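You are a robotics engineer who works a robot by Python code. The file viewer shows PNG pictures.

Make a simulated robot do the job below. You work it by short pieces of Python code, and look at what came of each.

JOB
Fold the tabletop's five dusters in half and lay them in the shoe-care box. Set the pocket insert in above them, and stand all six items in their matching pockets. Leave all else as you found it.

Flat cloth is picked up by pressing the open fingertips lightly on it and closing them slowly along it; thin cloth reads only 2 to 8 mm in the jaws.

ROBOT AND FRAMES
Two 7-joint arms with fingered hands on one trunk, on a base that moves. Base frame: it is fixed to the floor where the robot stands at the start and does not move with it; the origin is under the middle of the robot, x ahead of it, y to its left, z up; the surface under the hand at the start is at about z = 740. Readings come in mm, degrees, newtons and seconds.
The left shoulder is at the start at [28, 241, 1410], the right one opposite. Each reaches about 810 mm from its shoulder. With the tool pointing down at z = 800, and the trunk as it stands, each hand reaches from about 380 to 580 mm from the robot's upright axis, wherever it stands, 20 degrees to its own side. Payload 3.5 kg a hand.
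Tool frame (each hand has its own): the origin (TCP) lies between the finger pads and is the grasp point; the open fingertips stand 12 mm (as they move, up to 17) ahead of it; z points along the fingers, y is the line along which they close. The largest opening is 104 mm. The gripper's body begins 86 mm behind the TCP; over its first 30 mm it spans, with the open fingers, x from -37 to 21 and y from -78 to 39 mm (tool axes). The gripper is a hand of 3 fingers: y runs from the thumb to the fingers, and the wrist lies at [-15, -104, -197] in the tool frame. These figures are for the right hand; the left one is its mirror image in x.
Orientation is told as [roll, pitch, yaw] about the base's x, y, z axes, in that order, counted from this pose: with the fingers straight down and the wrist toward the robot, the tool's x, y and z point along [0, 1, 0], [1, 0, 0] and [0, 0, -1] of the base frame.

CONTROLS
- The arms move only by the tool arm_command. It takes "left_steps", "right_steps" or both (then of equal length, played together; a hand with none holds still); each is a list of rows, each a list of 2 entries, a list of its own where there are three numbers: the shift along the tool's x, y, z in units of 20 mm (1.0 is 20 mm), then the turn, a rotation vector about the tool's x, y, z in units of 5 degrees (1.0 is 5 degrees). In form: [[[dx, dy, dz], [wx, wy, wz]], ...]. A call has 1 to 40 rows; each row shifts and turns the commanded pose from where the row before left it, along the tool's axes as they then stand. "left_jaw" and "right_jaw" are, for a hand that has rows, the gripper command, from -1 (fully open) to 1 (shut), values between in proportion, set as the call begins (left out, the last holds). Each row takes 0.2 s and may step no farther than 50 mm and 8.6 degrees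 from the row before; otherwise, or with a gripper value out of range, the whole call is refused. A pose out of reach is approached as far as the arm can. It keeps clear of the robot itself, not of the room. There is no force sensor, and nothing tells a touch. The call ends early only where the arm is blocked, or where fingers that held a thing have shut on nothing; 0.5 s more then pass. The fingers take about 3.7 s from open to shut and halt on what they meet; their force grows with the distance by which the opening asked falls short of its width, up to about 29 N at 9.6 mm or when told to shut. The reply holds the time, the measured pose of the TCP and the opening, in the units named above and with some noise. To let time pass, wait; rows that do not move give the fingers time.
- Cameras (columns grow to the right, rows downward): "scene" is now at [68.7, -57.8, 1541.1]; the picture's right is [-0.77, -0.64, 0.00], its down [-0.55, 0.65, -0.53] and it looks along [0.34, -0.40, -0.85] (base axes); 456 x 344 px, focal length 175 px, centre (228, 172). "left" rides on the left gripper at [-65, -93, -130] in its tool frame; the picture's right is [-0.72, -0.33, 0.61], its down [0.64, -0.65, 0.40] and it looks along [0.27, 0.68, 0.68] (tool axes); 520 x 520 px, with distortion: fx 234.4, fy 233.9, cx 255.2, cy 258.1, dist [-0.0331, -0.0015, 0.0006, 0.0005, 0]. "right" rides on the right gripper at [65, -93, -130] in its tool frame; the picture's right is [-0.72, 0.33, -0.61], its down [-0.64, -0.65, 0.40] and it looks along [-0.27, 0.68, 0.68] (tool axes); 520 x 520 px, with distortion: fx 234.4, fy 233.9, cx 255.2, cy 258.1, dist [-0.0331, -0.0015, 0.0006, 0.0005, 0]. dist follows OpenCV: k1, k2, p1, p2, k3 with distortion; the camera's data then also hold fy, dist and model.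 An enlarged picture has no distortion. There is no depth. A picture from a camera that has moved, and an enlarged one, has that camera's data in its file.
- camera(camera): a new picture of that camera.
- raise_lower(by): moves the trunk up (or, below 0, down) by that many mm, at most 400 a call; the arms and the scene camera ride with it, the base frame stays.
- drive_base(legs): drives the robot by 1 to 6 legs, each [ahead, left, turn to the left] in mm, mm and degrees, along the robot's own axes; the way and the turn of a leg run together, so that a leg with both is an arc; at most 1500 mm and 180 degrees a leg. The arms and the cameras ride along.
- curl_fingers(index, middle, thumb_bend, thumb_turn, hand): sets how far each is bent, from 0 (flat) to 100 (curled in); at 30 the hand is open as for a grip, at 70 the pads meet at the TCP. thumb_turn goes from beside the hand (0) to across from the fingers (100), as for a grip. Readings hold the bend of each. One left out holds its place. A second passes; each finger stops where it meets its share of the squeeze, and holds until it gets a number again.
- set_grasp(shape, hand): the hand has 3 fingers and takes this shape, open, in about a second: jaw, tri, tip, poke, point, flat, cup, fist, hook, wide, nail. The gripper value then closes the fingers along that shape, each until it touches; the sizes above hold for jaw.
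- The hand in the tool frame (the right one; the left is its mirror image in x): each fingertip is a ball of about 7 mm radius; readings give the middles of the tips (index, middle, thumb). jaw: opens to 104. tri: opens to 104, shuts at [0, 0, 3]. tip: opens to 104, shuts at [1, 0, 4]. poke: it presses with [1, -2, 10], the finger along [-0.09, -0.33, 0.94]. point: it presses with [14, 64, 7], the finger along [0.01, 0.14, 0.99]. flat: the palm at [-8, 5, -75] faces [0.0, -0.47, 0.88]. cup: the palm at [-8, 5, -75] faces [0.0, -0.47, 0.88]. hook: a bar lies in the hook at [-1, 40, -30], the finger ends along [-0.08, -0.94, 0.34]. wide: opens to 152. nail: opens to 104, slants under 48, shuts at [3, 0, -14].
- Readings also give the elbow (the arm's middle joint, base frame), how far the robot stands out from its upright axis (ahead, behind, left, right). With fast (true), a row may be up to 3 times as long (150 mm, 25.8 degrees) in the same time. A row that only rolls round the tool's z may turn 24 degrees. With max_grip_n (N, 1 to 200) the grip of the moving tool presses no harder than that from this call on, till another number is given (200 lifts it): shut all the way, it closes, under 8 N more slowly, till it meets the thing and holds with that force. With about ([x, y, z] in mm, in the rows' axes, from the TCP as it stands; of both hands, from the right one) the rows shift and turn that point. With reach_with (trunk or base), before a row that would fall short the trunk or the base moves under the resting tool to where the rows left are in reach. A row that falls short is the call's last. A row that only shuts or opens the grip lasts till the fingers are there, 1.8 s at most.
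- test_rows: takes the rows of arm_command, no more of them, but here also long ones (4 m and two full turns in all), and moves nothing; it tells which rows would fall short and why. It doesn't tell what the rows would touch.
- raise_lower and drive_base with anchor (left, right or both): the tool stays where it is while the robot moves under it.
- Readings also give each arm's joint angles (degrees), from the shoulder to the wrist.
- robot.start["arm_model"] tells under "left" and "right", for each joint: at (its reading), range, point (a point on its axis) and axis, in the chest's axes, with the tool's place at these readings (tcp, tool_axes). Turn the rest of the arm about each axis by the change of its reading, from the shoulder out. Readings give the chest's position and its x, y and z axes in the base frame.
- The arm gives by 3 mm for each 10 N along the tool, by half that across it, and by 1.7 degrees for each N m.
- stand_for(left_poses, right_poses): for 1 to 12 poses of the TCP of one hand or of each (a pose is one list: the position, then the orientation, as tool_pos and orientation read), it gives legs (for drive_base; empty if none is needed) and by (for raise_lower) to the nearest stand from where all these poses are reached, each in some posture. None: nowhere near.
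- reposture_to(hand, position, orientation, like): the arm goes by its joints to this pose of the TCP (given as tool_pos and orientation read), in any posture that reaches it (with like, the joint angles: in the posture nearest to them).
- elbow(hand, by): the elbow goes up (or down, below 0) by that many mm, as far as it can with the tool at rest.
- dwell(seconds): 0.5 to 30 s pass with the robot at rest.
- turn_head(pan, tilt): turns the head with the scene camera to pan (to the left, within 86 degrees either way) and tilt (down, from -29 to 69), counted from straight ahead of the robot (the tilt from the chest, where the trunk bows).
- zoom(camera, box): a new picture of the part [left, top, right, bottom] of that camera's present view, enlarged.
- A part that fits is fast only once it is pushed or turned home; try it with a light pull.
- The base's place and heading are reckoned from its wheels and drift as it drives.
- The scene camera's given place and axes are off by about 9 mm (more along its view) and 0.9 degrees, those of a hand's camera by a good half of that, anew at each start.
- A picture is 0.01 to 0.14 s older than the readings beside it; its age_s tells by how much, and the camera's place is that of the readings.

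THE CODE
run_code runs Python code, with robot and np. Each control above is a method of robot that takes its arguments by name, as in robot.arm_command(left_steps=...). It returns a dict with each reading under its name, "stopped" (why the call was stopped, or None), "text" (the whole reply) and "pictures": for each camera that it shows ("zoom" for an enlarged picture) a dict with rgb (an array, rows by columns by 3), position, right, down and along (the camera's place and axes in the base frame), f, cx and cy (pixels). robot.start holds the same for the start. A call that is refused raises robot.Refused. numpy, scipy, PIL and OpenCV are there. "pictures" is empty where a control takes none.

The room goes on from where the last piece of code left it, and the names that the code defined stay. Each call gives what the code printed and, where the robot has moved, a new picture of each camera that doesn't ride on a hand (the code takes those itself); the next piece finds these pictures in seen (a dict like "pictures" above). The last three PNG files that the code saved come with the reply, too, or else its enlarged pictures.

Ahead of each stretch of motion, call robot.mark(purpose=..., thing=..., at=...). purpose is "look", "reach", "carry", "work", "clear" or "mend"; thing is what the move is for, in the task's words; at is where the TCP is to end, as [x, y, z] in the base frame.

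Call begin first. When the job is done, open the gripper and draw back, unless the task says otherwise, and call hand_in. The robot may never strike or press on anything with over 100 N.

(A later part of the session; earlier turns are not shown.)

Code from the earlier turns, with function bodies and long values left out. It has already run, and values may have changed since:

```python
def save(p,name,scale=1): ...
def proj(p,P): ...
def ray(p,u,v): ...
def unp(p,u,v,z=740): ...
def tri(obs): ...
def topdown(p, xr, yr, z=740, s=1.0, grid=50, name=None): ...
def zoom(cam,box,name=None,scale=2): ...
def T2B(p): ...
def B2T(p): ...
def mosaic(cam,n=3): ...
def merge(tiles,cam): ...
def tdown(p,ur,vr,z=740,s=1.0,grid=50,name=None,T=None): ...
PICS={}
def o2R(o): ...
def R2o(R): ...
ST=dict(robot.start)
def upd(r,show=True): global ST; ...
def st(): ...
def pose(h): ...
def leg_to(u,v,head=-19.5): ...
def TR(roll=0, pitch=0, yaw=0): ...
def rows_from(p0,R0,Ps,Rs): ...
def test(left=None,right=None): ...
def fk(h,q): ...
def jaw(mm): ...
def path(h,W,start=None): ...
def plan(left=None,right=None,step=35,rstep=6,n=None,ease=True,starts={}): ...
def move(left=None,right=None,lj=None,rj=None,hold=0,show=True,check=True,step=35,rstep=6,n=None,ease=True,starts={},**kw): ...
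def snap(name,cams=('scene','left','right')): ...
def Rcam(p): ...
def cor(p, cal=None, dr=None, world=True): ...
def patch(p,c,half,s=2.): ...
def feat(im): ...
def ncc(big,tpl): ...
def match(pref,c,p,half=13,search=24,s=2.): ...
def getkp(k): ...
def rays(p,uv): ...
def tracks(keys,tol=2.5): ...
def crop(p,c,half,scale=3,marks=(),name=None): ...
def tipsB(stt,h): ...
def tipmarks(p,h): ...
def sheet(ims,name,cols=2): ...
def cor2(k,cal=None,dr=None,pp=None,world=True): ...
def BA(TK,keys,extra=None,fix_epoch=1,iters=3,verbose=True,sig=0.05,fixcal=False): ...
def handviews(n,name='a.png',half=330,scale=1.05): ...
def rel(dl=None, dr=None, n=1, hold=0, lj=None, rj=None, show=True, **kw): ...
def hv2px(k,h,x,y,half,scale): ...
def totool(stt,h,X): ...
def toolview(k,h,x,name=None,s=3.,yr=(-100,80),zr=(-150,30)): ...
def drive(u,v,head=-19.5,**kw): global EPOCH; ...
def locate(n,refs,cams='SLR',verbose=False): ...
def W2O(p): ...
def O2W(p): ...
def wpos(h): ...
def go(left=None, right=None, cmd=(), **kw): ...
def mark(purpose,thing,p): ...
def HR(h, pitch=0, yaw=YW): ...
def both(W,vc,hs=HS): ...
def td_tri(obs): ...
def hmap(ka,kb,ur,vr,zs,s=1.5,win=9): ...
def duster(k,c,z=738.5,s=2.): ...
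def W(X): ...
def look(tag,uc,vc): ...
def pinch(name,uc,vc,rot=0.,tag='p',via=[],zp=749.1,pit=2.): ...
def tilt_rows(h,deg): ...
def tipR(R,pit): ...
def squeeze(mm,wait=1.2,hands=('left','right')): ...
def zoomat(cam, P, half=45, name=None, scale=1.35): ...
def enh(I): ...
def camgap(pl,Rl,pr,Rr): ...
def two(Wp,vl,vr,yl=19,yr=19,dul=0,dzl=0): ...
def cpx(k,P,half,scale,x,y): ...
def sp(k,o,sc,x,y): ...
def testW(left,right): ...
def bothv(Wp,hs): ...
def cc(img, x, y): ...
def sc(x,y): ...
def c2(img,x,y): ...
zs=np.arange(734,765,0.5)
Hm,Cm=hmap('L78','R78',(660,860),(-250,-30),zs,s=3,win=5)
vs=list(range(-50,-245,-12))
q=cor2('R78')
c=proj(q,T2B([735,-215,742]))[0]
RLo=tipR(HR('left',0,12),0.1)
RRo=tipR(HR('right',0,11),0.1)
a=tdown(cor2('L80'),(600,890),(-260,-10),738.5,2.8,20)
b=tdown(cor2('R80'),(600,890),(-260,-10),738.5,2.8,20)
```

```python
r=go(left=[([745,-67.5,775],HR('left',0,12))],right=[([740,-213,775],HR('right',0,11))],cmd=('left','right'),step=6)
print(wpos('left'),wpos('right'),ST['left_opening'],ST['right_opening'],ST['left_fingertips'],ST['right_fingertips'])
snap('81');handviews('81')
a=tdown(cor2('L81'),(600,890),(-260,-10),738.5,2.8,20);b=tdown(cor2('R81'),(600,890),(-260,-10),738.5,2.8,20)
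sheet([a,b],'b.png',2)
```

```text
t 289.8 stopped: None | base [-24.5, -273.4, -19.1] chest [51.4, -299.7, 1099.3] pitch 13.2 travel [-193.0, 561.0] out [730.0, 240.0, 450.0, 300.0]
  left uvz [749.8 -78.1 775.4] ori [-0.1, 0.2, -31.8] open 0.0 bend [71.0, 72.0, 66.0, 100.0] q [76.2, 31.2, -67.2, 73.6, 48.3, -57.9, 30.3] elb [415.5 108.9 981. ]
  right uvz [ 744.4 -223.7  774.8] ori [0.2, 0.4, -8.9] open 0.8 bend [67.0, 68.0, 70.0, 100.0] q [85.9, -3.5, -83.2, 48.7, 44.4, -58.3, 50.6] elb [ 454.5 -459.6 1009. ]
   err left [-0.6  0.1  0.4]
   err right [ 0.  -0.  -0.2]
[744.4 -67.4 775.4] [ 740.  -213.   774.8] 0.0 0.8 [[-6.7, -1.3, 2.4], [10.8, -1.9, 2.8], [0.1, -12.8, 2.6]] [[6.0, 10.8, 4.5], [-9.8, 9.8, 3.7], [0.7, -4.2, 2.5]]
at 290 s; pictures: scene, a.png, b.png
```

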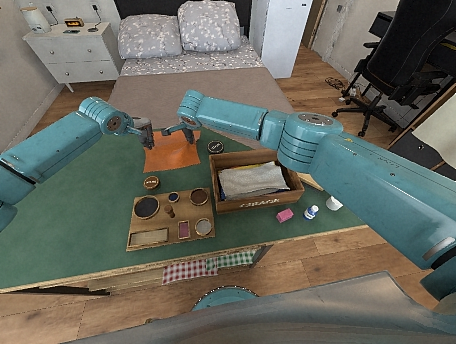

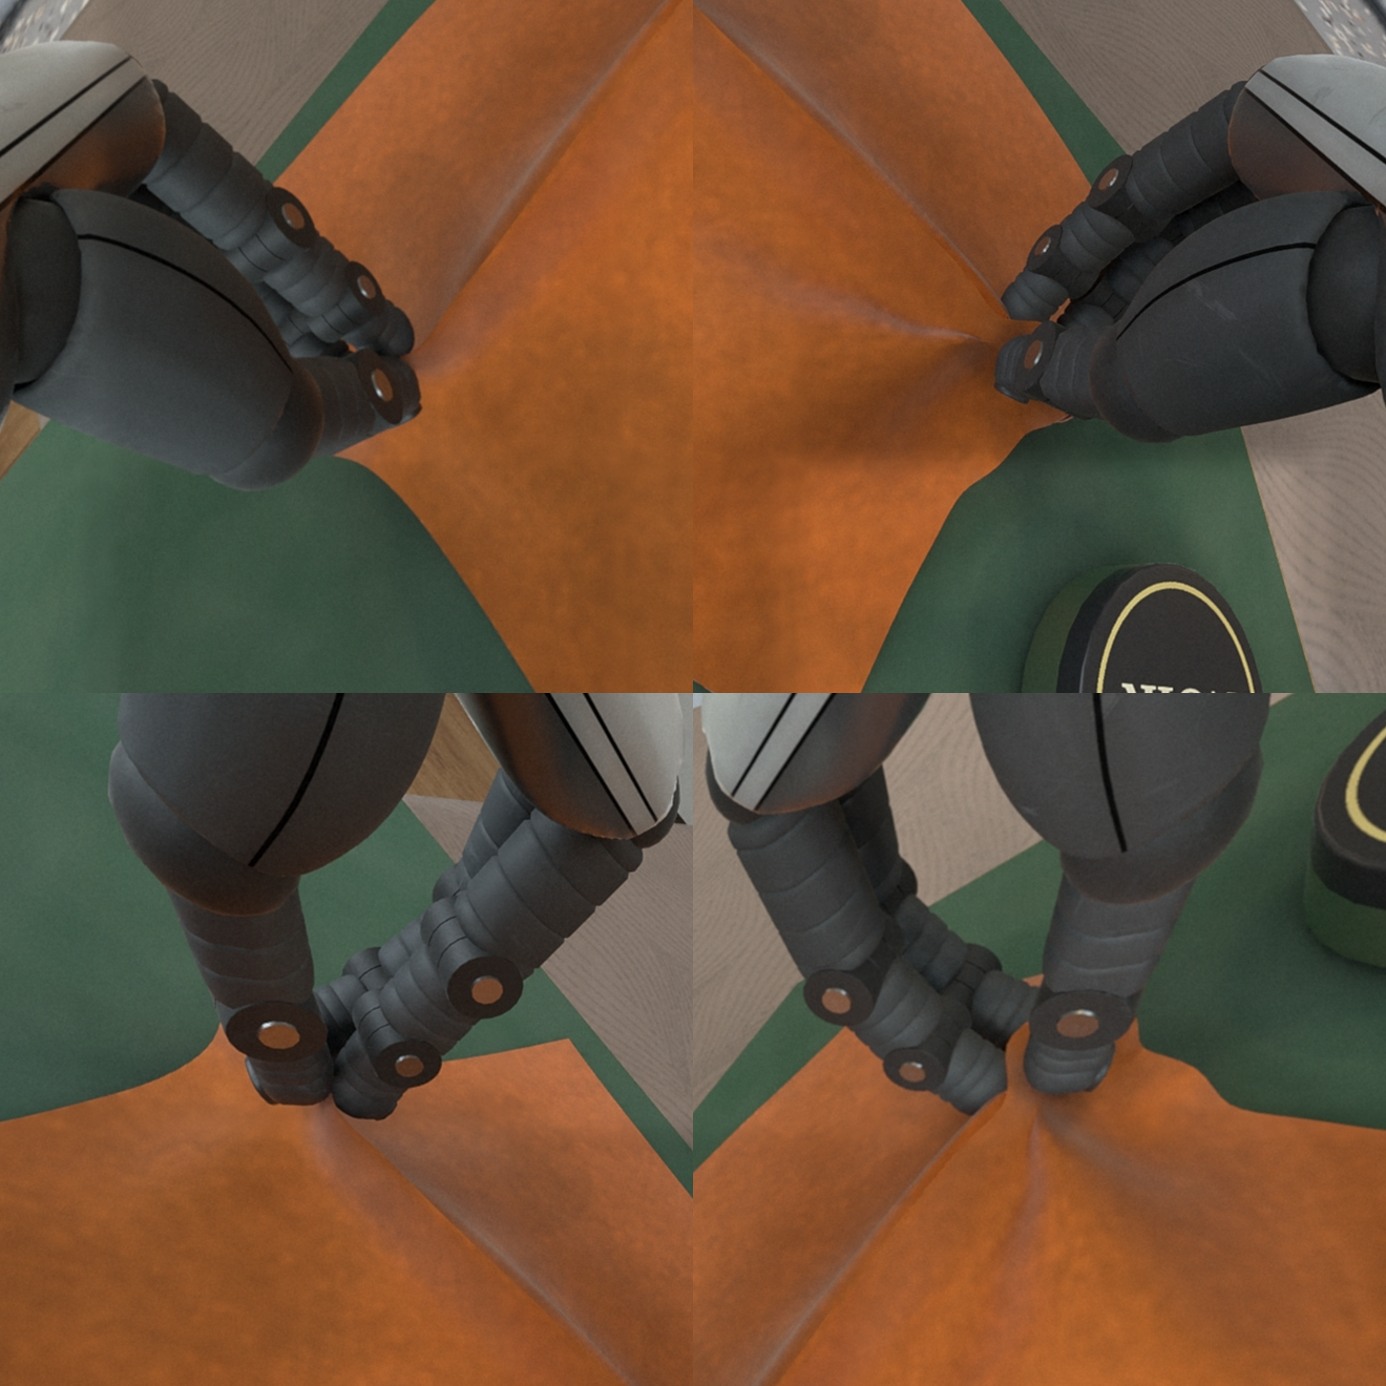

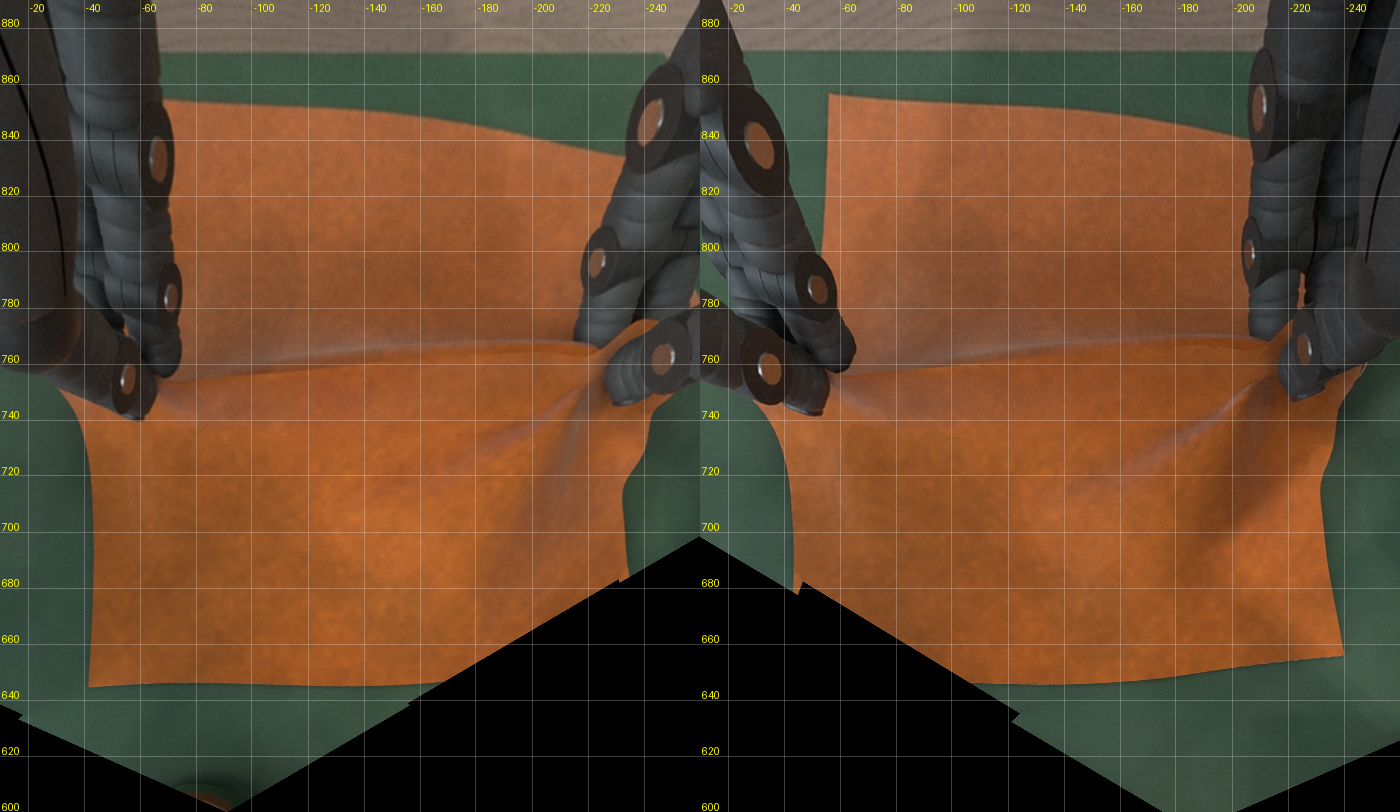

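```python
mark('work','orange duster',[705,-145,905])
r=go(left=[([743,-69.5,820],HR('left',0,13)),([728,-72,870],HR('left',2,13)),([708,-76,905],HR('left',4,13))],
     right=[([737,-212.5,820],HR('right',0,12)),([722,-215,870],HR('right',2,12)),([702,-219,905],HR('right',4,12))],cmd=('left','right'),step=14,hold=2)
print(ST['left_opening'],ST['right_opening'],ST['left_fingertips'],ST['right_fingertips'])
snap('82');handviews('82',half=480,scale=0.72)
q=cor2('S82');c=proj(q,T2B([705,-147,840]))[0]
im,o82=crop(PICS['S82'],c,180,2.8);im.save('b.png');print(o82)
```

```text
t 292.9 stopped: None | base [-24.5, -273.4, -19.1] chest [51.2, -299.6, 1100.1] pitch 13.2 travel [-193.0, 561.0] out [690.0, 240.0, 480.0, 310.0]
  left uvz [713.1 -86.4 905.4] ori [0.8, -4.0, -32.6] open 0.0 bend [71.0, 72.0, 66.0, 100.0] q [84.3, 38.9, -63.1, 95.3, 50.8, -73.2, 38.0] elb [ 409.1  144.9 1027. ]
  right uvz [ 707.5 -228.7  904.8] ori [-0.9, -3.3, -8.0] open 0.8 bend [67.0, 68.0, 70.0, 100.0] q [96.2, 6.1, -79.6, 75.9, 46.4, -76.3, 58.7] elb [ 469.  -509.7 1064. ]
   err left [-0.3 -0.   0.4]
   err right [ 1.3  0.6 -0.2]
0.0 0.8 [[-6.7, -1.3, 2.4], [10.8, -1.9, 2.8], [0.1, -12.8, 2.6]] [[6.0, 10.8, 4.5], [-9.8, 9.8, 3.7], [0.7, -4.2, 2.5]]
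(444, 325)
at 294 s; pictures: scene, a.png, b.png
```

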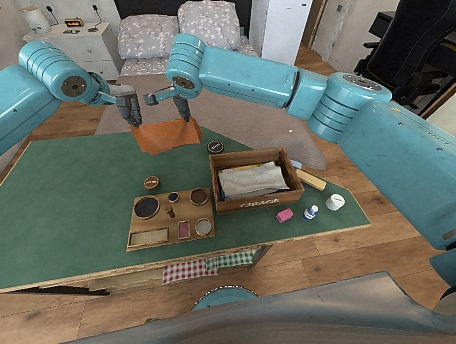

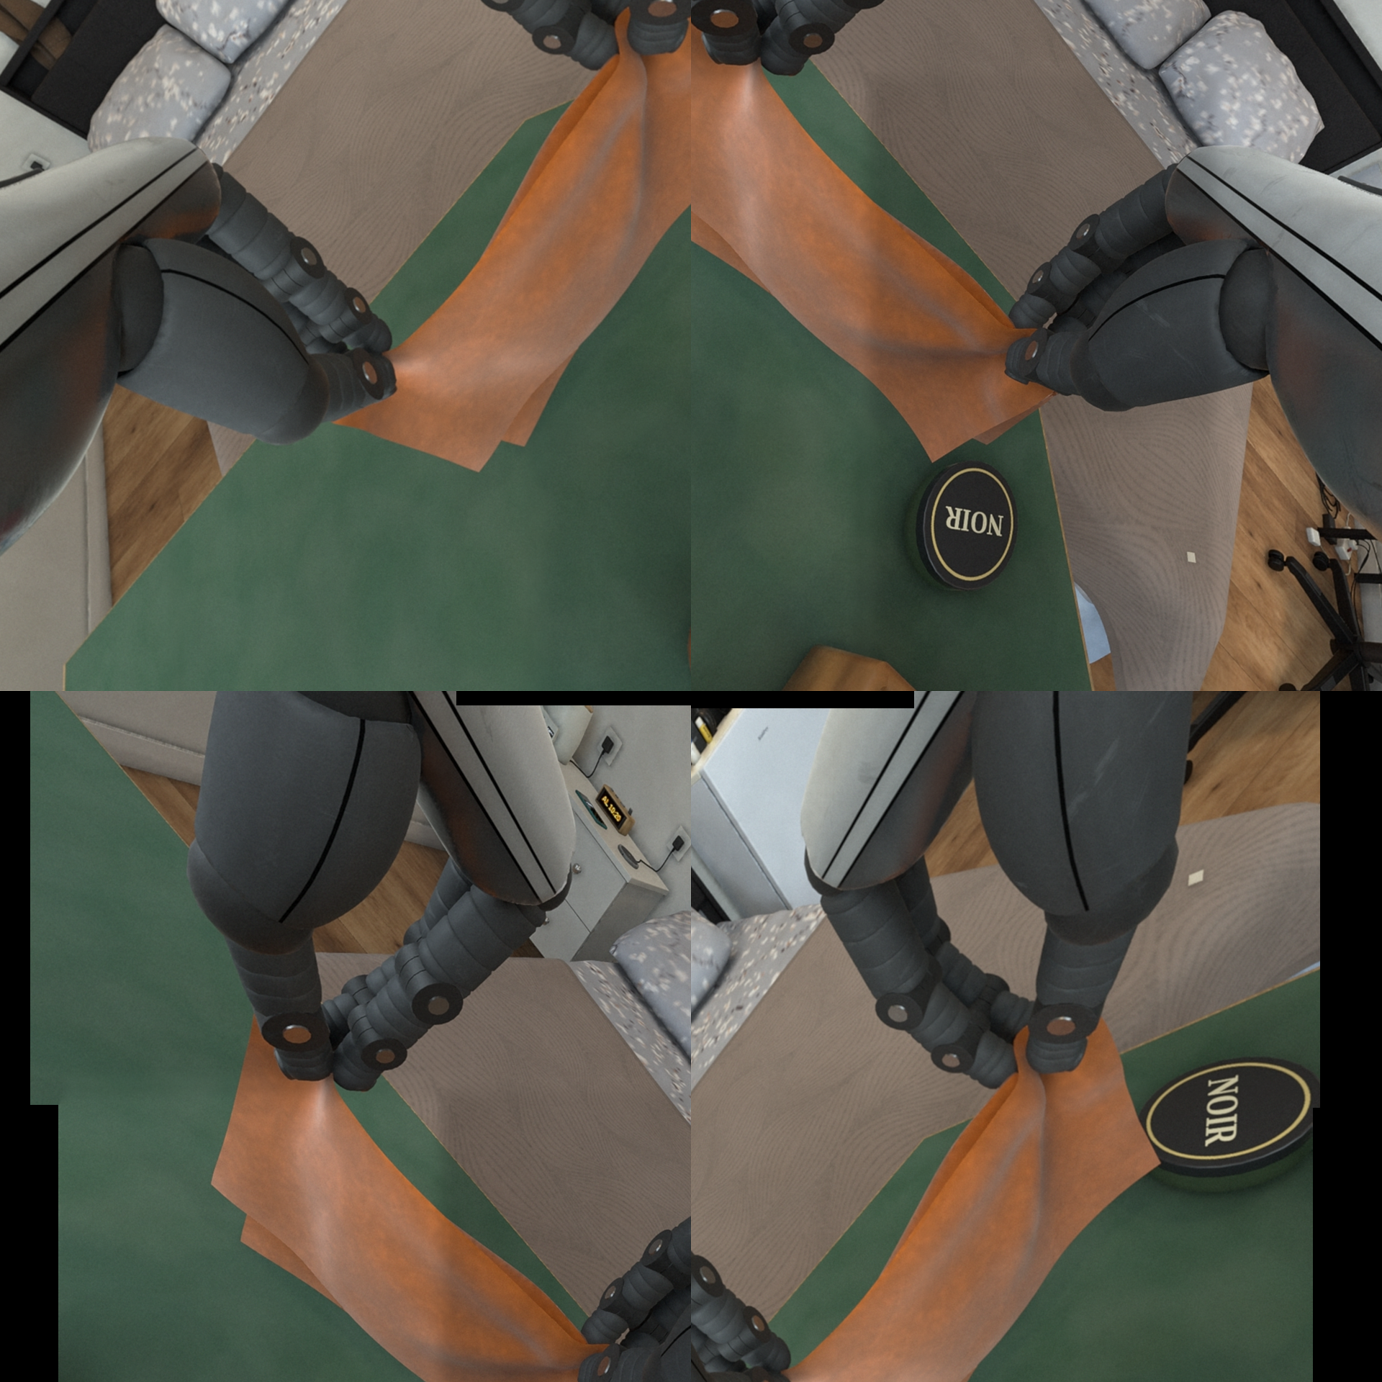

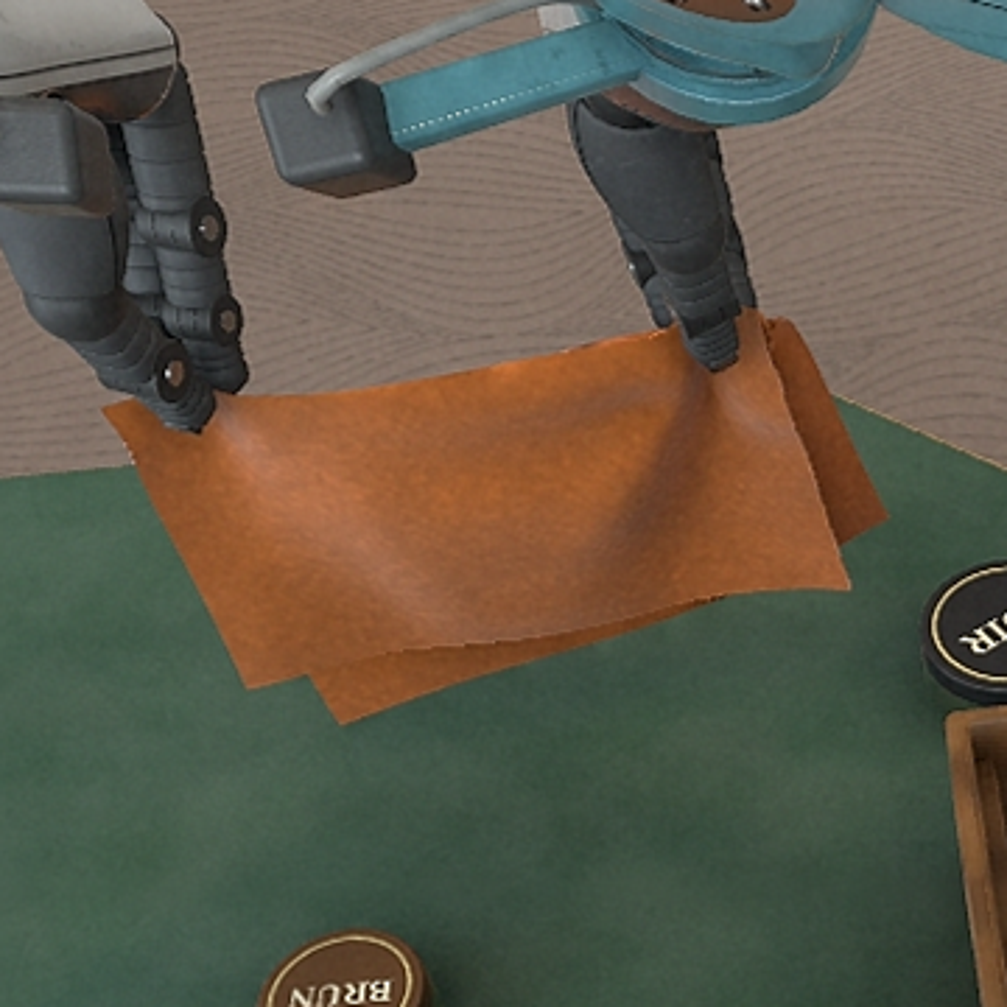

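```python
X,r=tri([hv2px('L82','left',479,472,480,0.72),hv2px('R82','left',211,1183-691,480,0.72),sp('S82',o82,2.8,248,688)]);print('near-left',B2T(X),r)
X,r=tri([hv2px('L82','left',525,447,480,0.72),hv2px('R82','left',240,1243-691,480,0.72),sp('S82',o82,2.8,340,725)]);print('far-left',B2T(X),r)
X,r=tri([hv2px('R82','right',932-691,463,480,0.72),hv2px('L82','right',1160-691,1163-691,480,0.72),sp('S82',o82,2.8,850,589)]);print('near-right',B2T(X),r)
X,r=tri([hv2px('R82','right',987-691,444,480,0.72),sp('S82',o82,2.8,889,517)]);print('far-right',B2T(X),r)
```

```text
near-left [696.3 -49.6 784.1] [0.7 0.6 0.4]
far-left [697.2 -71.5 760.5] [0.4 0.6 1. ]
near-right [ 696.6 -247.8  797.8] [0.1 0.2 0.3]
far-right [ 721.3 -263.8  805.3] [0.4 0.4]
at 294 s; pictures: none, as the robot has not moved
```

```python
VO=-394.5
mark('carry','orange duster',[499,VO,797])
def botho(Wp,hs=71.5):
    return dict(left=[([u+d,v+hs,z],HR('left',p,12.5)) for u,v,z,p,d in Wp],right=[([u-d,v-hs,z],HR('right',p,12.5)) for u,v,z,p,d in Wp])
Wp=[(685,-250,930,5,2),(662,-365,928,5,1),(648,VO,915,4,0),(598,VO,884,0,-2),(545,VO,840,-4,-3),(514,VO,812,-9,-4)]
r=go(**botho(Wp),cmd=('left','right'),step=18)
print(wpos('left'),wpos('right'),ST['left_opening'],ST['right_opening'])
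snap('83');handviews('83',half=480,scale=0.72)
tdown(cor2('S83'),(420,720),(-560,-240),780,3.0,50,name='b.png')
```

```text
t 299.5 stopped: None | base [-24.5, -273.4, -19.1] chest [51.3, -299.7, 1099.7] pitch 13.2 travel [-193.0, 561.0] out [510.0, 240.0, 310.0, 560.0]
  left uvz [ 513.8 -332.4  812.5] ori [-1.9, 8.7, -32.5] open 0.0 bend [71.0, 72.0, 66.0, 100.0] q [76.6, 6.1, -78.6, 106.1, 38.2, -97.1, 76.7] elb [441.3 -20.9 965. ]
  right uvz [ 520.2 -474.4  813. ] ori [2.0, 9.2, -7.4] open 0.8 bend [67.0, 68.0, 70.0, 100.0] q [79.7, 61.7, -79.1, 130.5, 52.5, -73.0, 60.0] elb [ 323.7 -758.4 1032.9]
   err left [ 0.3 -0.5  0.5]
   err right [-0.3  0.6  1. ]
[ 510.3 -323.5  812.5] [ 517.7 -465.4  813. ] 0.0 0.8
at 299 s; pictures: scene, a.png, b.png
```

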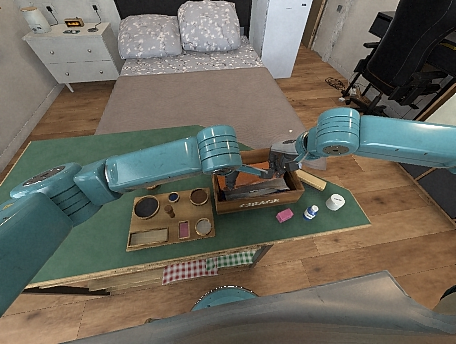

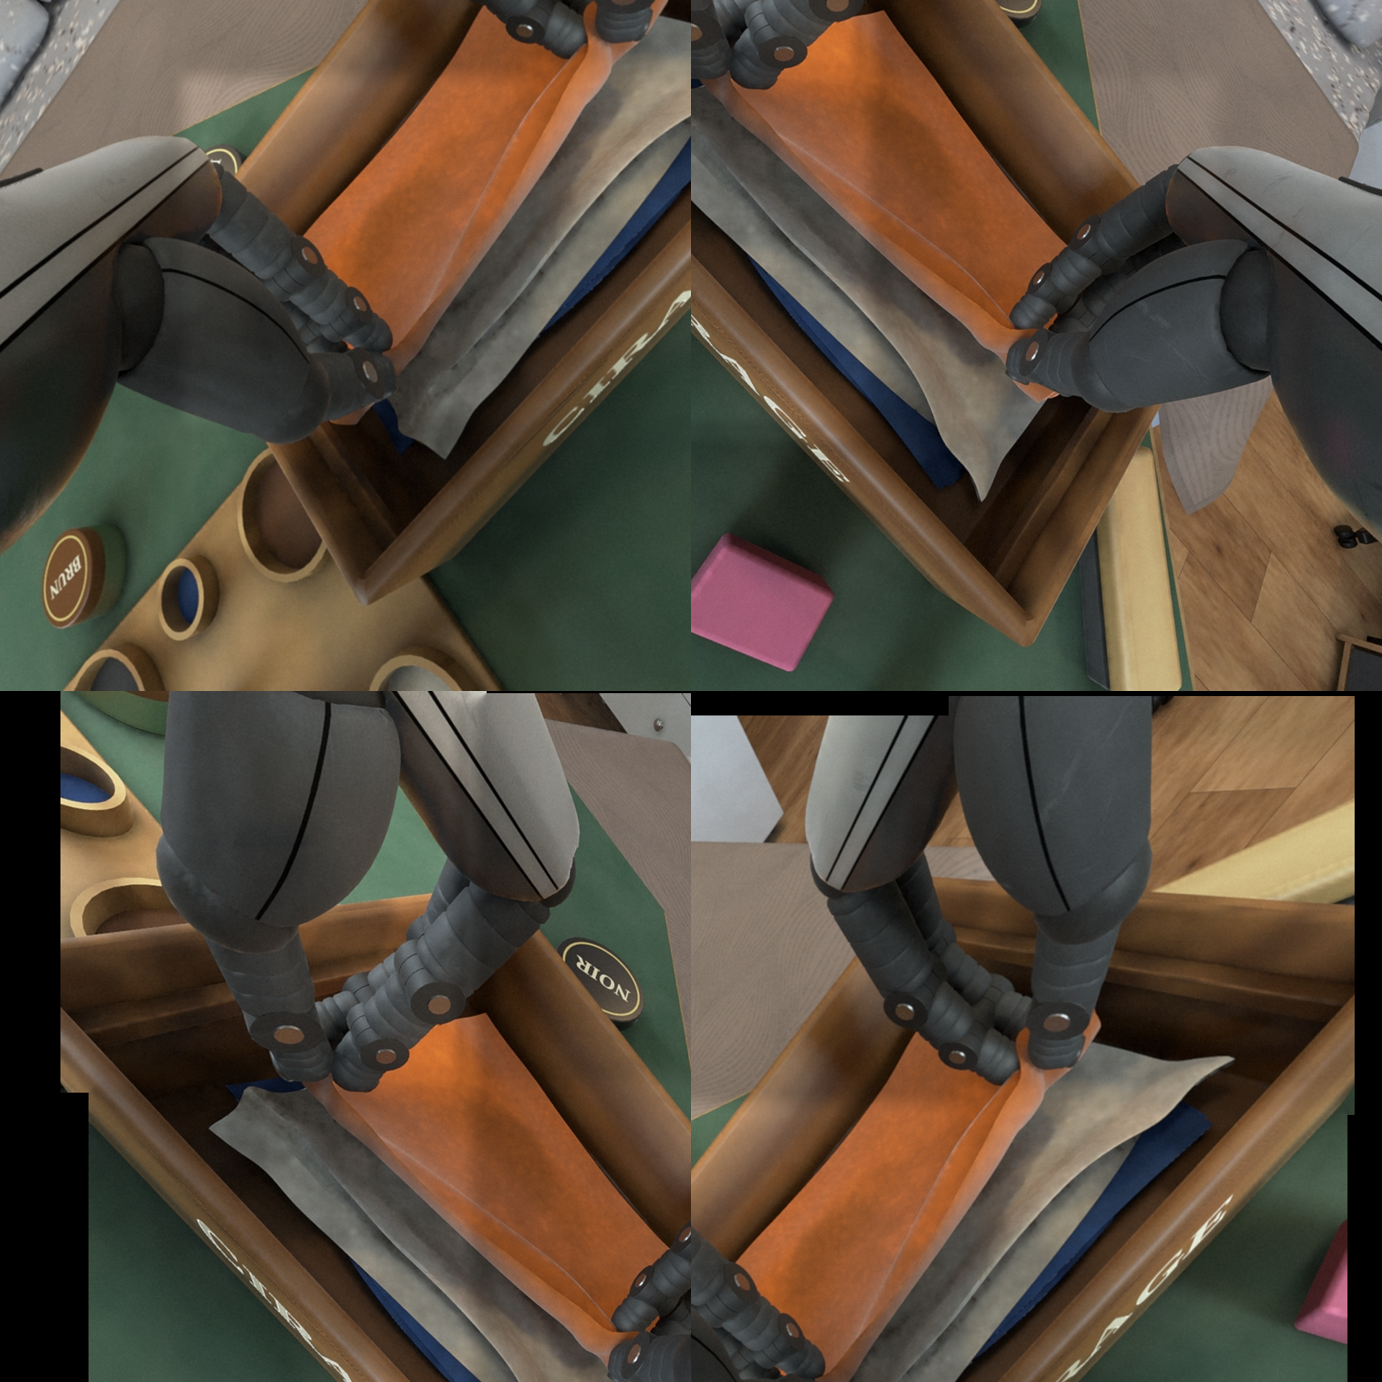

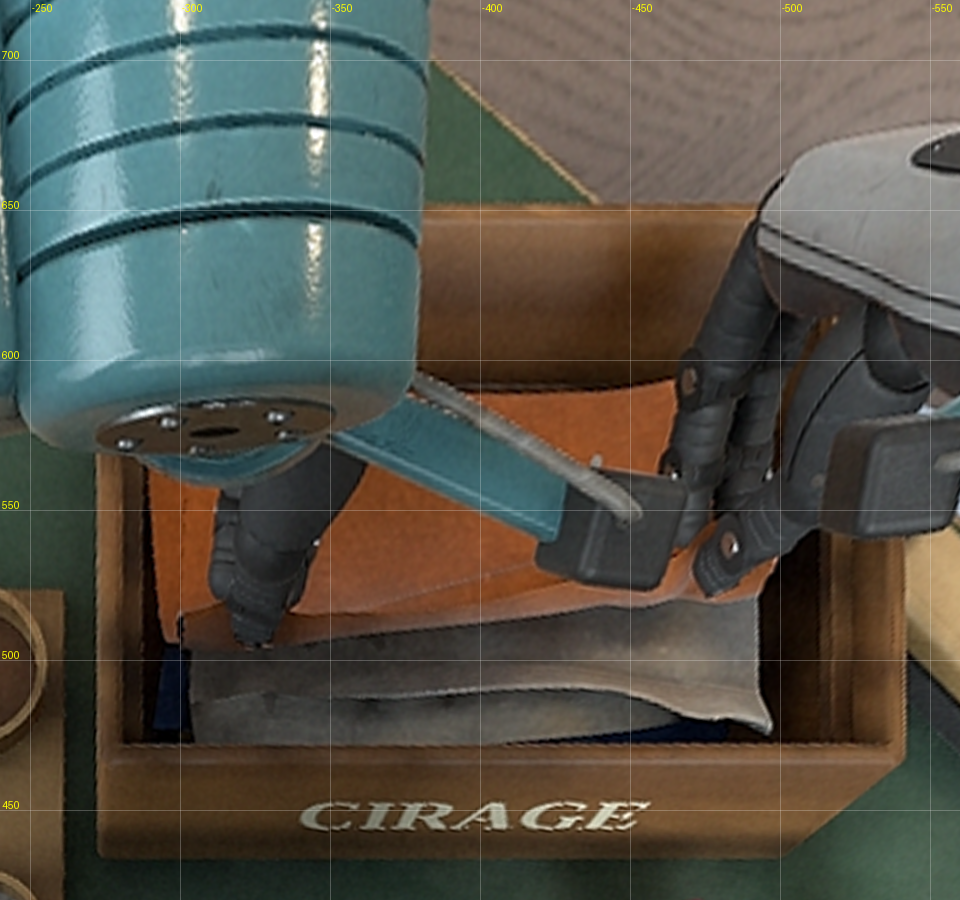

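```python
r=go(**botho([(500,VO,797,-12,-4)]),cmd=('left','right'),step=10)
print(wpos('left'),wpos('right'))
mark('clear','orange duster',[535,VO,870])
r=go(**botho([(501,VO,797.5,-12,-4)]),cmd=('left','right'),lj=jaw(19),rj=jaw(21),hold=4,max_grip_n=200)
print(ST['left_opening'],ST['right_opening'])
r=go(**botho([(503,VO,818,-10,-4),(520,VO,850,-4,-2),(545,VO,875,0,0)],74),cmd=('left','right'),step=18)
snap('84');handviews('84',half=480,scale=0.72)
a=tdown(cor2('L84'),(440,640),(-530,-270),775,2.8,20);b=tdown(cor2('R84'),(440,640),(-530,-270),775,2.8,20)
sheet([a,b],'c.png',2)
tdown(cor2('S84'),(420,720),(-560,-240),775,3.0,50,name='b.png')
```

```text
t 300.9 stopped: None | base [-24.5, -273.4, -19.1] chest [51.1, -299.6, 1100.2] pitch 13.2 travel [-193.0, 561.0] out [500.0, 240.0, 310.0, 560.0]
  left uvz [ 499.7 -332.6  797.3] ori [-2.5, 11.8, -32.7] open 0.0 bend [71.0, 72.0, 66.0, 100.0] q [74.6, 6.1, -79.0, 105.8, 39.2, -96.8, 77.0] elb [436.2 -21.6 955. ]
  right uvz [ 506.4 -474.1  798.2] ori [2.5, 12.0, -7.3] open 0.8 bend [67.0, 68.0, 70.0, 100.0] q [79.5, 61.7, -81.7, 130.5, 53.0, -72.4, 60.8] elb [ 322.5 -757.8 1032. ]
   err left [ 0.2 -0.7  0.3]
   err right [-0.1  0.8  1.2]
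[ 496.2 -323.7  797.3] [ 503.9 -465.2  798.2]
t 302.0 stopped: None | base [-24.5, -273.4, -19.1] chest [51.1, -299.6, 1100.2] pitch 13.2 travel [-193.0, 561.0] out [510.0, 240.0, 310.0, 560.0]
  left uvz [ 500.6 -332.9  797.4] ori [-2.5, 11.8, -32.7] open 20.0 bend [63.0, 63.0, 62.0, 100.0] q [74.6, 6.0, -78.9, 105.6, 39.3, -96.7, 76.9] elb [436.1 -21.7 956. ]
  right uvz [ 507.4 -474.2  798.2] ori [2.5, 11.9, -7.3] open 21.2 bend [62.0, 62.0, 62.0, 100.0] q [79.5, 61.6, -81.7, 130.2, 53.0, -72.3, 60.6] elb [ 323.4 -757.5 1032. ]
   err left [ 0.1 -1.  -0.1]
   err right [-0.1  0.7  0.7]
20.0 21.2
t 304.0 stopped: None | base [-24.5, -273.4, -19.1] chest [51.5, -299.7, 1098.9] pitch 13.2 travel [-193.0, 561.0] out [540.0, 240.0, 310.0, 560.0]
  left uvz [ 548.8 -330.5  875.2] ori [0.2, 0.1, -32.4] open 20.4 bend [63.0, 63.0, 62.0, 100.0] q [83.9, 5.7, -76.0, 107.4, 37.1, -100.0, 75.3] elb [ 456.8  -22.8 1001. ]
  right uvz [ 548.1 -476.7  876.1] ori [0.2, 0.3, -7.6] open 21.2 bend [62.0, 62.0, 62.0, 100.0] q [85.8, 63.1, -75.0, 133.4, 52.7, -75.0, 60.0] elb [ 324.1 -762.5 1053. ]
   err left [ 0.2 -0.8  0.2]
   err right [0.6 1.  1.1]
at 304 s; pictures: scene, a.png, c.png, b.png
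```

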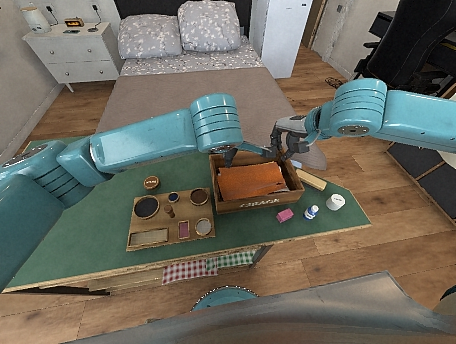

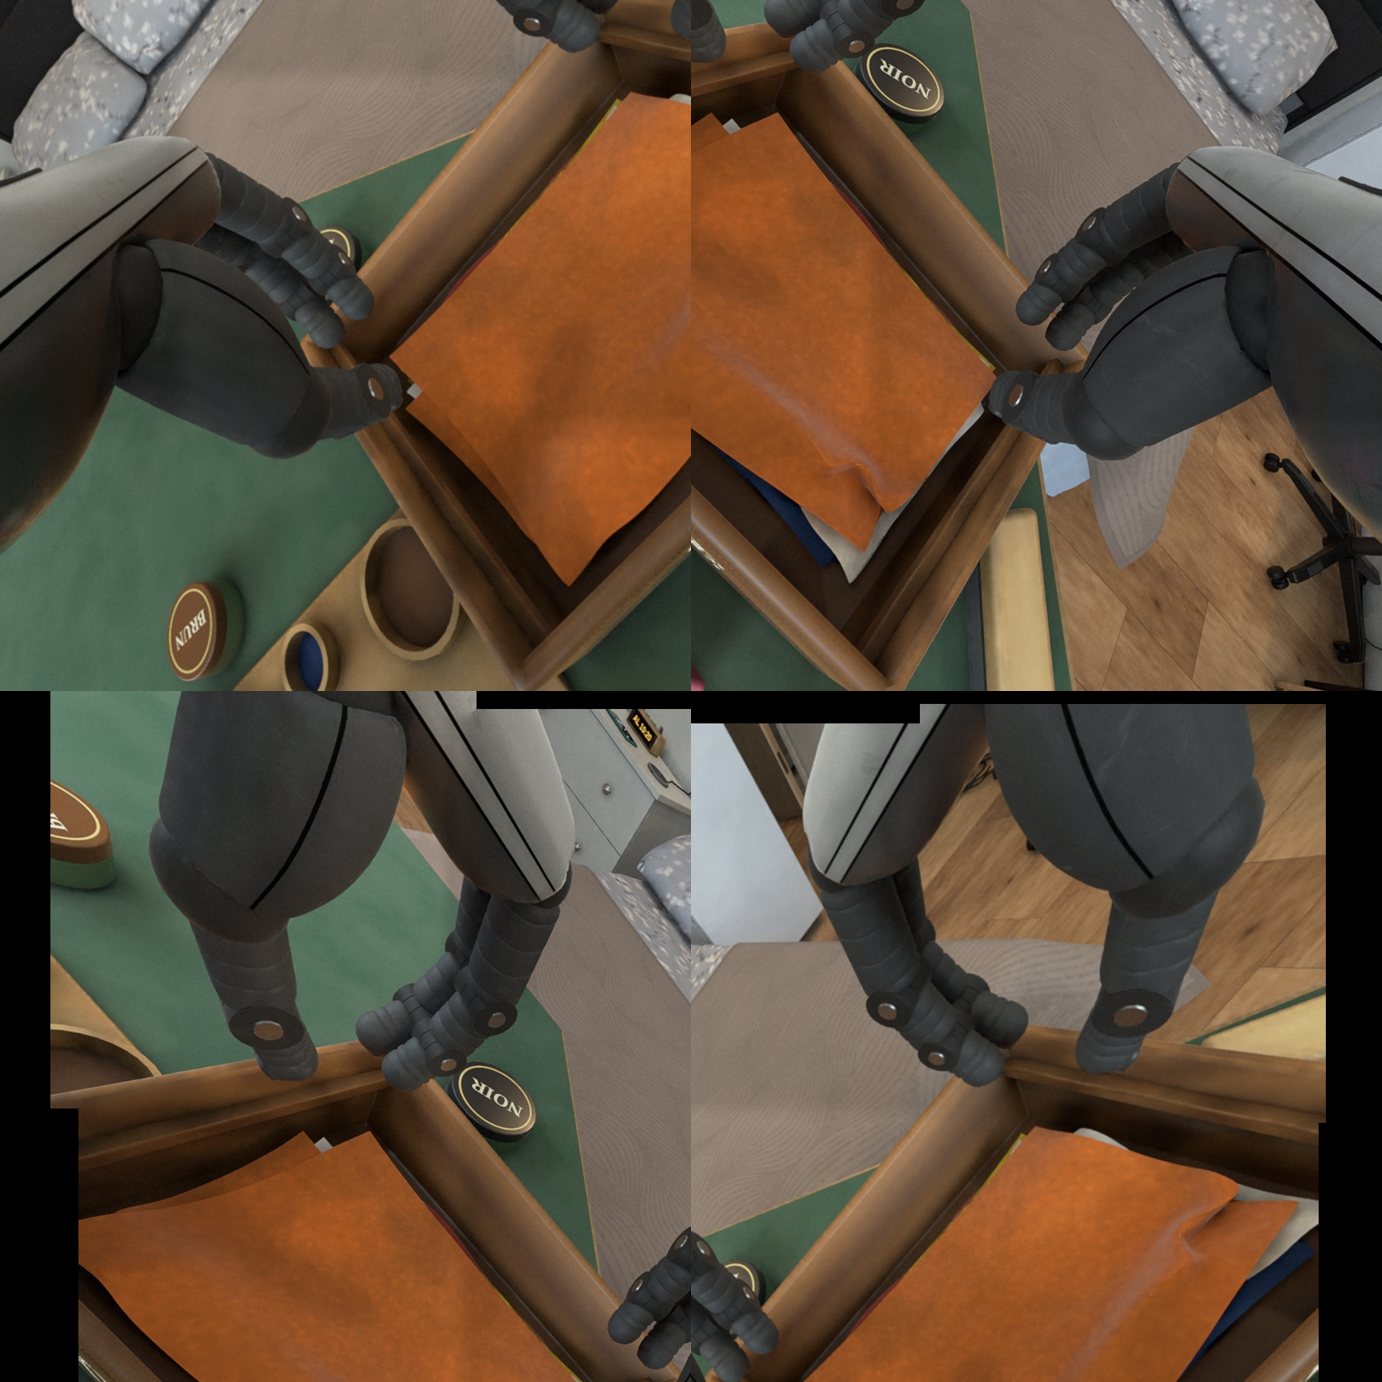

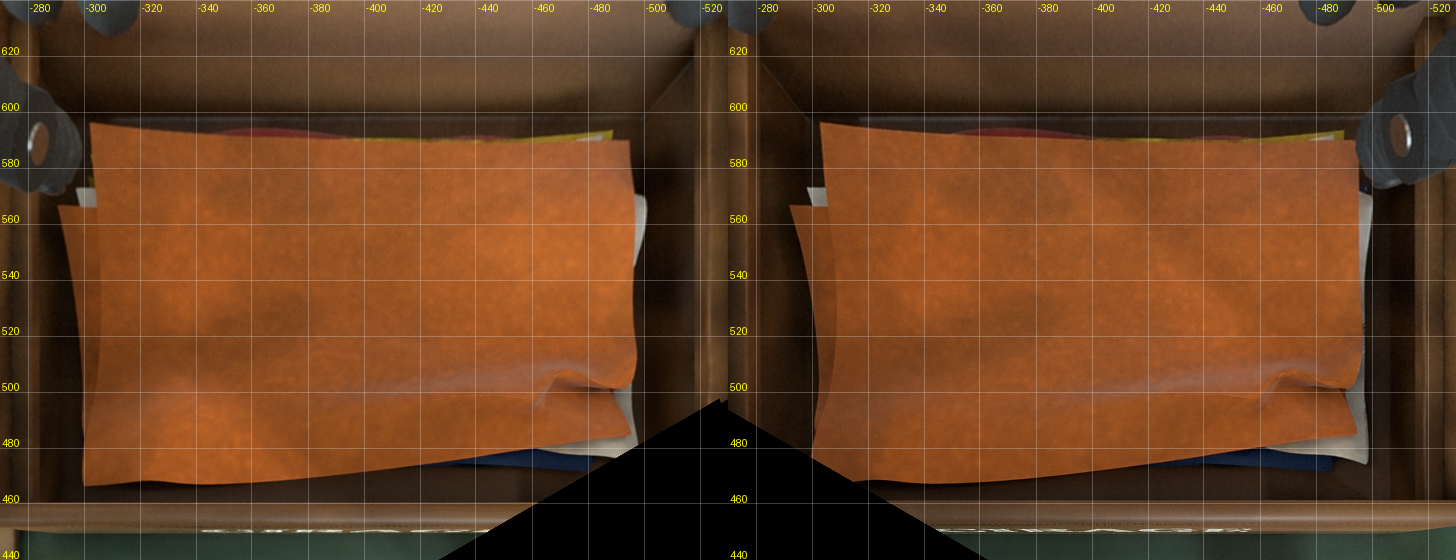

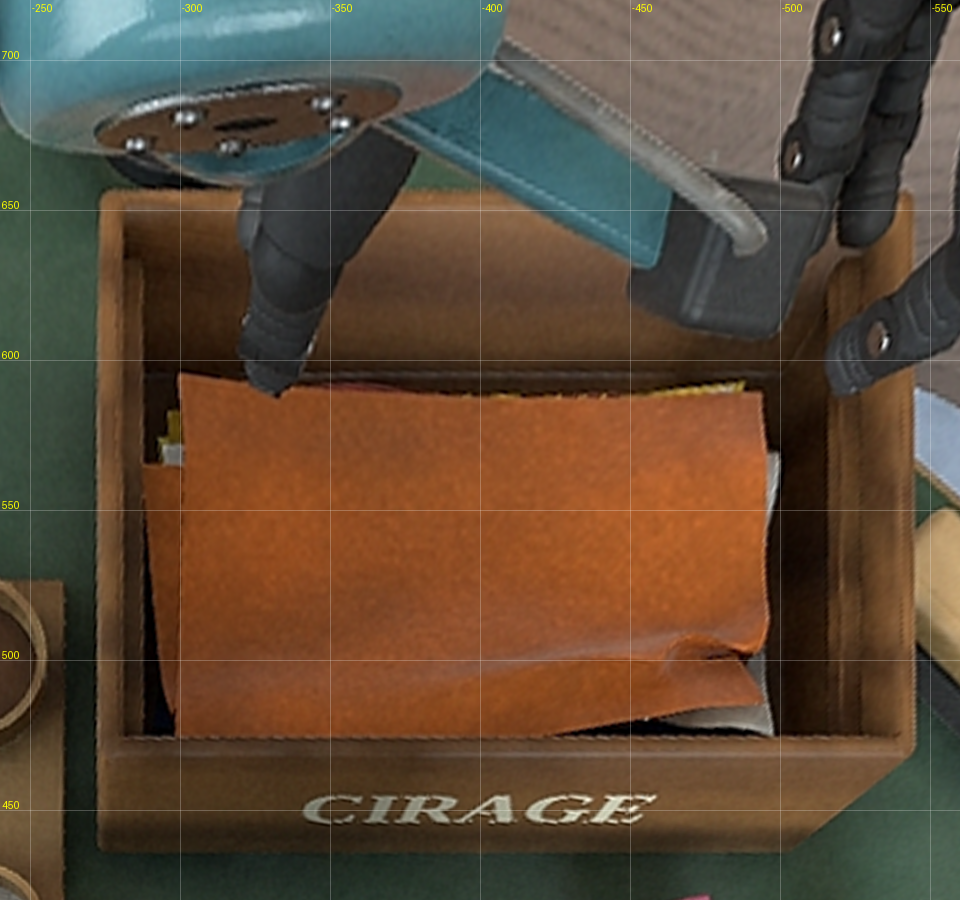

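```python
for nm,l,r_,s in(('top far left',(90,122),(820,122),(179,374)),('bot far left',(58,205),(789,205),(143,464)),('top far right',(629,140),(1357,140),(760,393)),('fold right',(630,434),(1357,433),(761,702))):
    X,res=td_tri([('L84',*cc(0,*l)),('R84',*cc(1,*r_)),('S84',*sc(*s))]);print(nm,X,res)
zs=np.arange(752,800,0.5)
Hm,Cm=hmap('L84','R84',(460,610),(-510,-290),zs,s=2.5,win=5)
vs=list(range(-310,-500,-15))
print('     ',' '.join('%6d'%v for v in vs))
for u in range(590,470,-8):
    r=int((610-u)*2.5)
    print(u,' ',' '.join(('%6.1f'%Hm[r,int((-290-v)*2.5)]) if Cm[r,int((-290-v)*2.5)]>0.45 else '     .' for v in vs))
```

```text
top far left [ 600.2 -300.2  769.2] [0.3 0.3 0.3]
bot far left [ 570.6 -288.1  767.8] [0.2 0.2 0.2]
top far right [ 591.4 -495.4  772.4] [0.6 0.2 0.7]
fold right [ 484.8 -493.5  777.1] [0.4 0.5 0.8]
        -310   -325   -340   -355   -370   -385   -400   -415   -430   -445   -460   -475   -490
590    789.5  790.0  789.0  788.0  789.0  789.0  789.0  788.0  788.0  788.0  781.0  783.0  785.5
582    771.5  791.0  799.5  799.5  799.5  799.5  792.5  799.0  798.5  798.5  794.5  797.0  775.0
574    767.5  765.5  799.5  799.5  799.5  798.0  798.0  798.5  798.5  799.5  799.5  774.0  777.0
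566    773.5  766.0  761.5  759.5  757.0  755.5  760.0  757.0  758.0  765.0  771.5  772.5  779.0
558    762.5  761.5  758.5  757.0  756.0  753.5  753.5  754.5  760.5  768.0  774.0  778.5  781.5
550    763.5  756.5  758.5  756.5  756.0  757.0  753.5  757.0  759.5  764.0  768.5  772.5  779.0
542    761.5  761.0  757.5  757.5  758.5  756.5  753.5  756.5  756.5  760.5  767.0  771.5  771.5
534    761.5  762.5  759.5  758.0  756.0  755.0  757.0  758.0  758.5  760.5  765.0  770.5  770.0
526    761.5  759.0  760.5  758.5  760.0  758.5  757.5  758.0  764.0  762.5  764.5  767.0  772.5
518    760.5  761.5  762.5  758.5  758.5  763.5  761.0  760.5  762.0  763.0  765.0  765.5  775.5
510    763.5  760.5  762.5  762.5  762.5  763.5  762.5  765.0  767.0  767.5  771.5  773.0  778.5
502    764.5      .  766.5  766.0  764.5  766.0  768.0  771.5  775.5  780.0  798.5  774.0  769.0
494    770.5  773.0  767.5  768.0  769.5  773.0  774.5  799.5  779.0  780.5  774.5  773.0  772.5
486    773.5  769.0  772.5  770.0  770.5  773.5  773.5  773.5  776.0  777.5  756.5  778.5  775.5
478    777.0  775.0  771.0  770.5  770.5  772.0  774.0  776.0  779.0  783.5  776.0  767.5  763.5
at 304 s; pictures: none, as the robot has not moved
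```

```python
mark('work','orange duster',[559,-320,774])
r=go(left=[([574,-326,820],HR('left',13,6)),([581,-326,795],HR('left',15,4)),([582,-326,777.5],HR('left',15,4))],
     right=[([545,-490,882],HR('right',0,12)),([545,-500,886],HR('right',0,12)),([545,-508,890],HR('right',0,12))],lj=jaw(10),step=16)
print(wpos('left'))
r=go(left=[([559,-320,774],HR('left',15,4))],cmd=('left',),step=6)
print(wpos('left'))
mark('clear','orange duster',[540,-300,875])
r=go(left=[([558,-320,800],HR('left',14,4)),([540,-305,875],HR('left',5,8))],cmd=('left',),step=22)
snap('85')
a=tdown(cor2('L85'),(440,640),(-530,-270),770,2.8,20);b=tdown(cor2('R85'),(440,640),(-530,-270),770,2.8,20)
sheet([a,b],'c.png',2)
```

```text
t 306.1 stopped: None | base [-24.6, -273.4, -19.1] chest [51.0, -299.5, 1099.1] pitch 13.2 travel [-193.0, 561.0] out [560.0, 240.0, 300.0, 580.0]
  left uvz [ 584.4 -335.8  778.9] ori [0.8, -15.3, -24.0] open 8.8 bend [67.0, 67.0, 67.0, 100.0] q [75.0, 4.2, -91.7, 99.4, 9.3, -92.0, 89.3] elb [434.5 -31.8 950. ]
  right uvz [ 547.  -516.9  890.4] ori [-0.4, -0.1, -7.5] open 21.2 bend [62.0, 62.0, 62.0, 100.0] q [86.3, 70.8, -72.7, 133.2, 57.6, -71.3, 53.0] elb [ 289.7 -782.2 1066. ]
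   err left [-1.1 -0.3  1.4]
   err right [-0.2  0.3  0.4]
[ 580.9 -326.3  778.9]
t 308.0 stopped: None | base [-24.5, -273.4, -19.1] chest [51.6, -299.8, 1099.0] pitch 13.2 travel [-193.0, 561.0] out [540.0, 240.0, 300.0, 580.0]
  left uvz [ 563.3 -330.   774.4] ori [0.8, -15.0, -24.0] open 9.6 bend [67.0, 66.0, 67.0, 100.0] q [73.3, 5.2, -92.6, 103.7, 7.8, -95.2, 90.5] elb [430.3 -25.8 942. ]
  right uvz [ 547.2 -518.1  889.8] ori [-0.5, 0.0, -7.6] open 21.2 bend [62.0, 62.0, 62.0, 100.0] q [86.2, 71.0, -72.7, 133.2, 57.7, -71.2, 52.9] elb [ 288.8 -782.5 1066. ]
   err left [ 0.7 -0.7  0.4]
[ 559.7 -320.7  774.4]
t 309.9 stopped: None | base [-24.5, -273.4, -19.1] chest [51.5, -299.8, 1099.2] pitch 13.2 travel [-193.0, 561.0] out [540.0, 240.0, 320.0, 580.0]
  left uvz [ 543.5 -314.2  875. ] ori [0.6, -5.0, -28.0] open 9.6 bend [67.0, 66.0, 67.0, 100.0] q [83.8, 7.7, -79.2, 113.6, 31.7, -103.8, 82.3] elb [455.4 -12.7 999. ]
  right uvz [ 547.2 -518.1  889.6] ori [-0.4, 0.0, -7.6] open 21.2 bend [62.0, 62.0, 62.0, 100.0] q [88.1, 71.2, -74.9, 133.2, 57.8, -70.5, 53.3] elb [ 288.8 -782.5 1070. ]
   err left [-0.2 -0.   0. ]
at 310 s; pictures: scene, c.png
```

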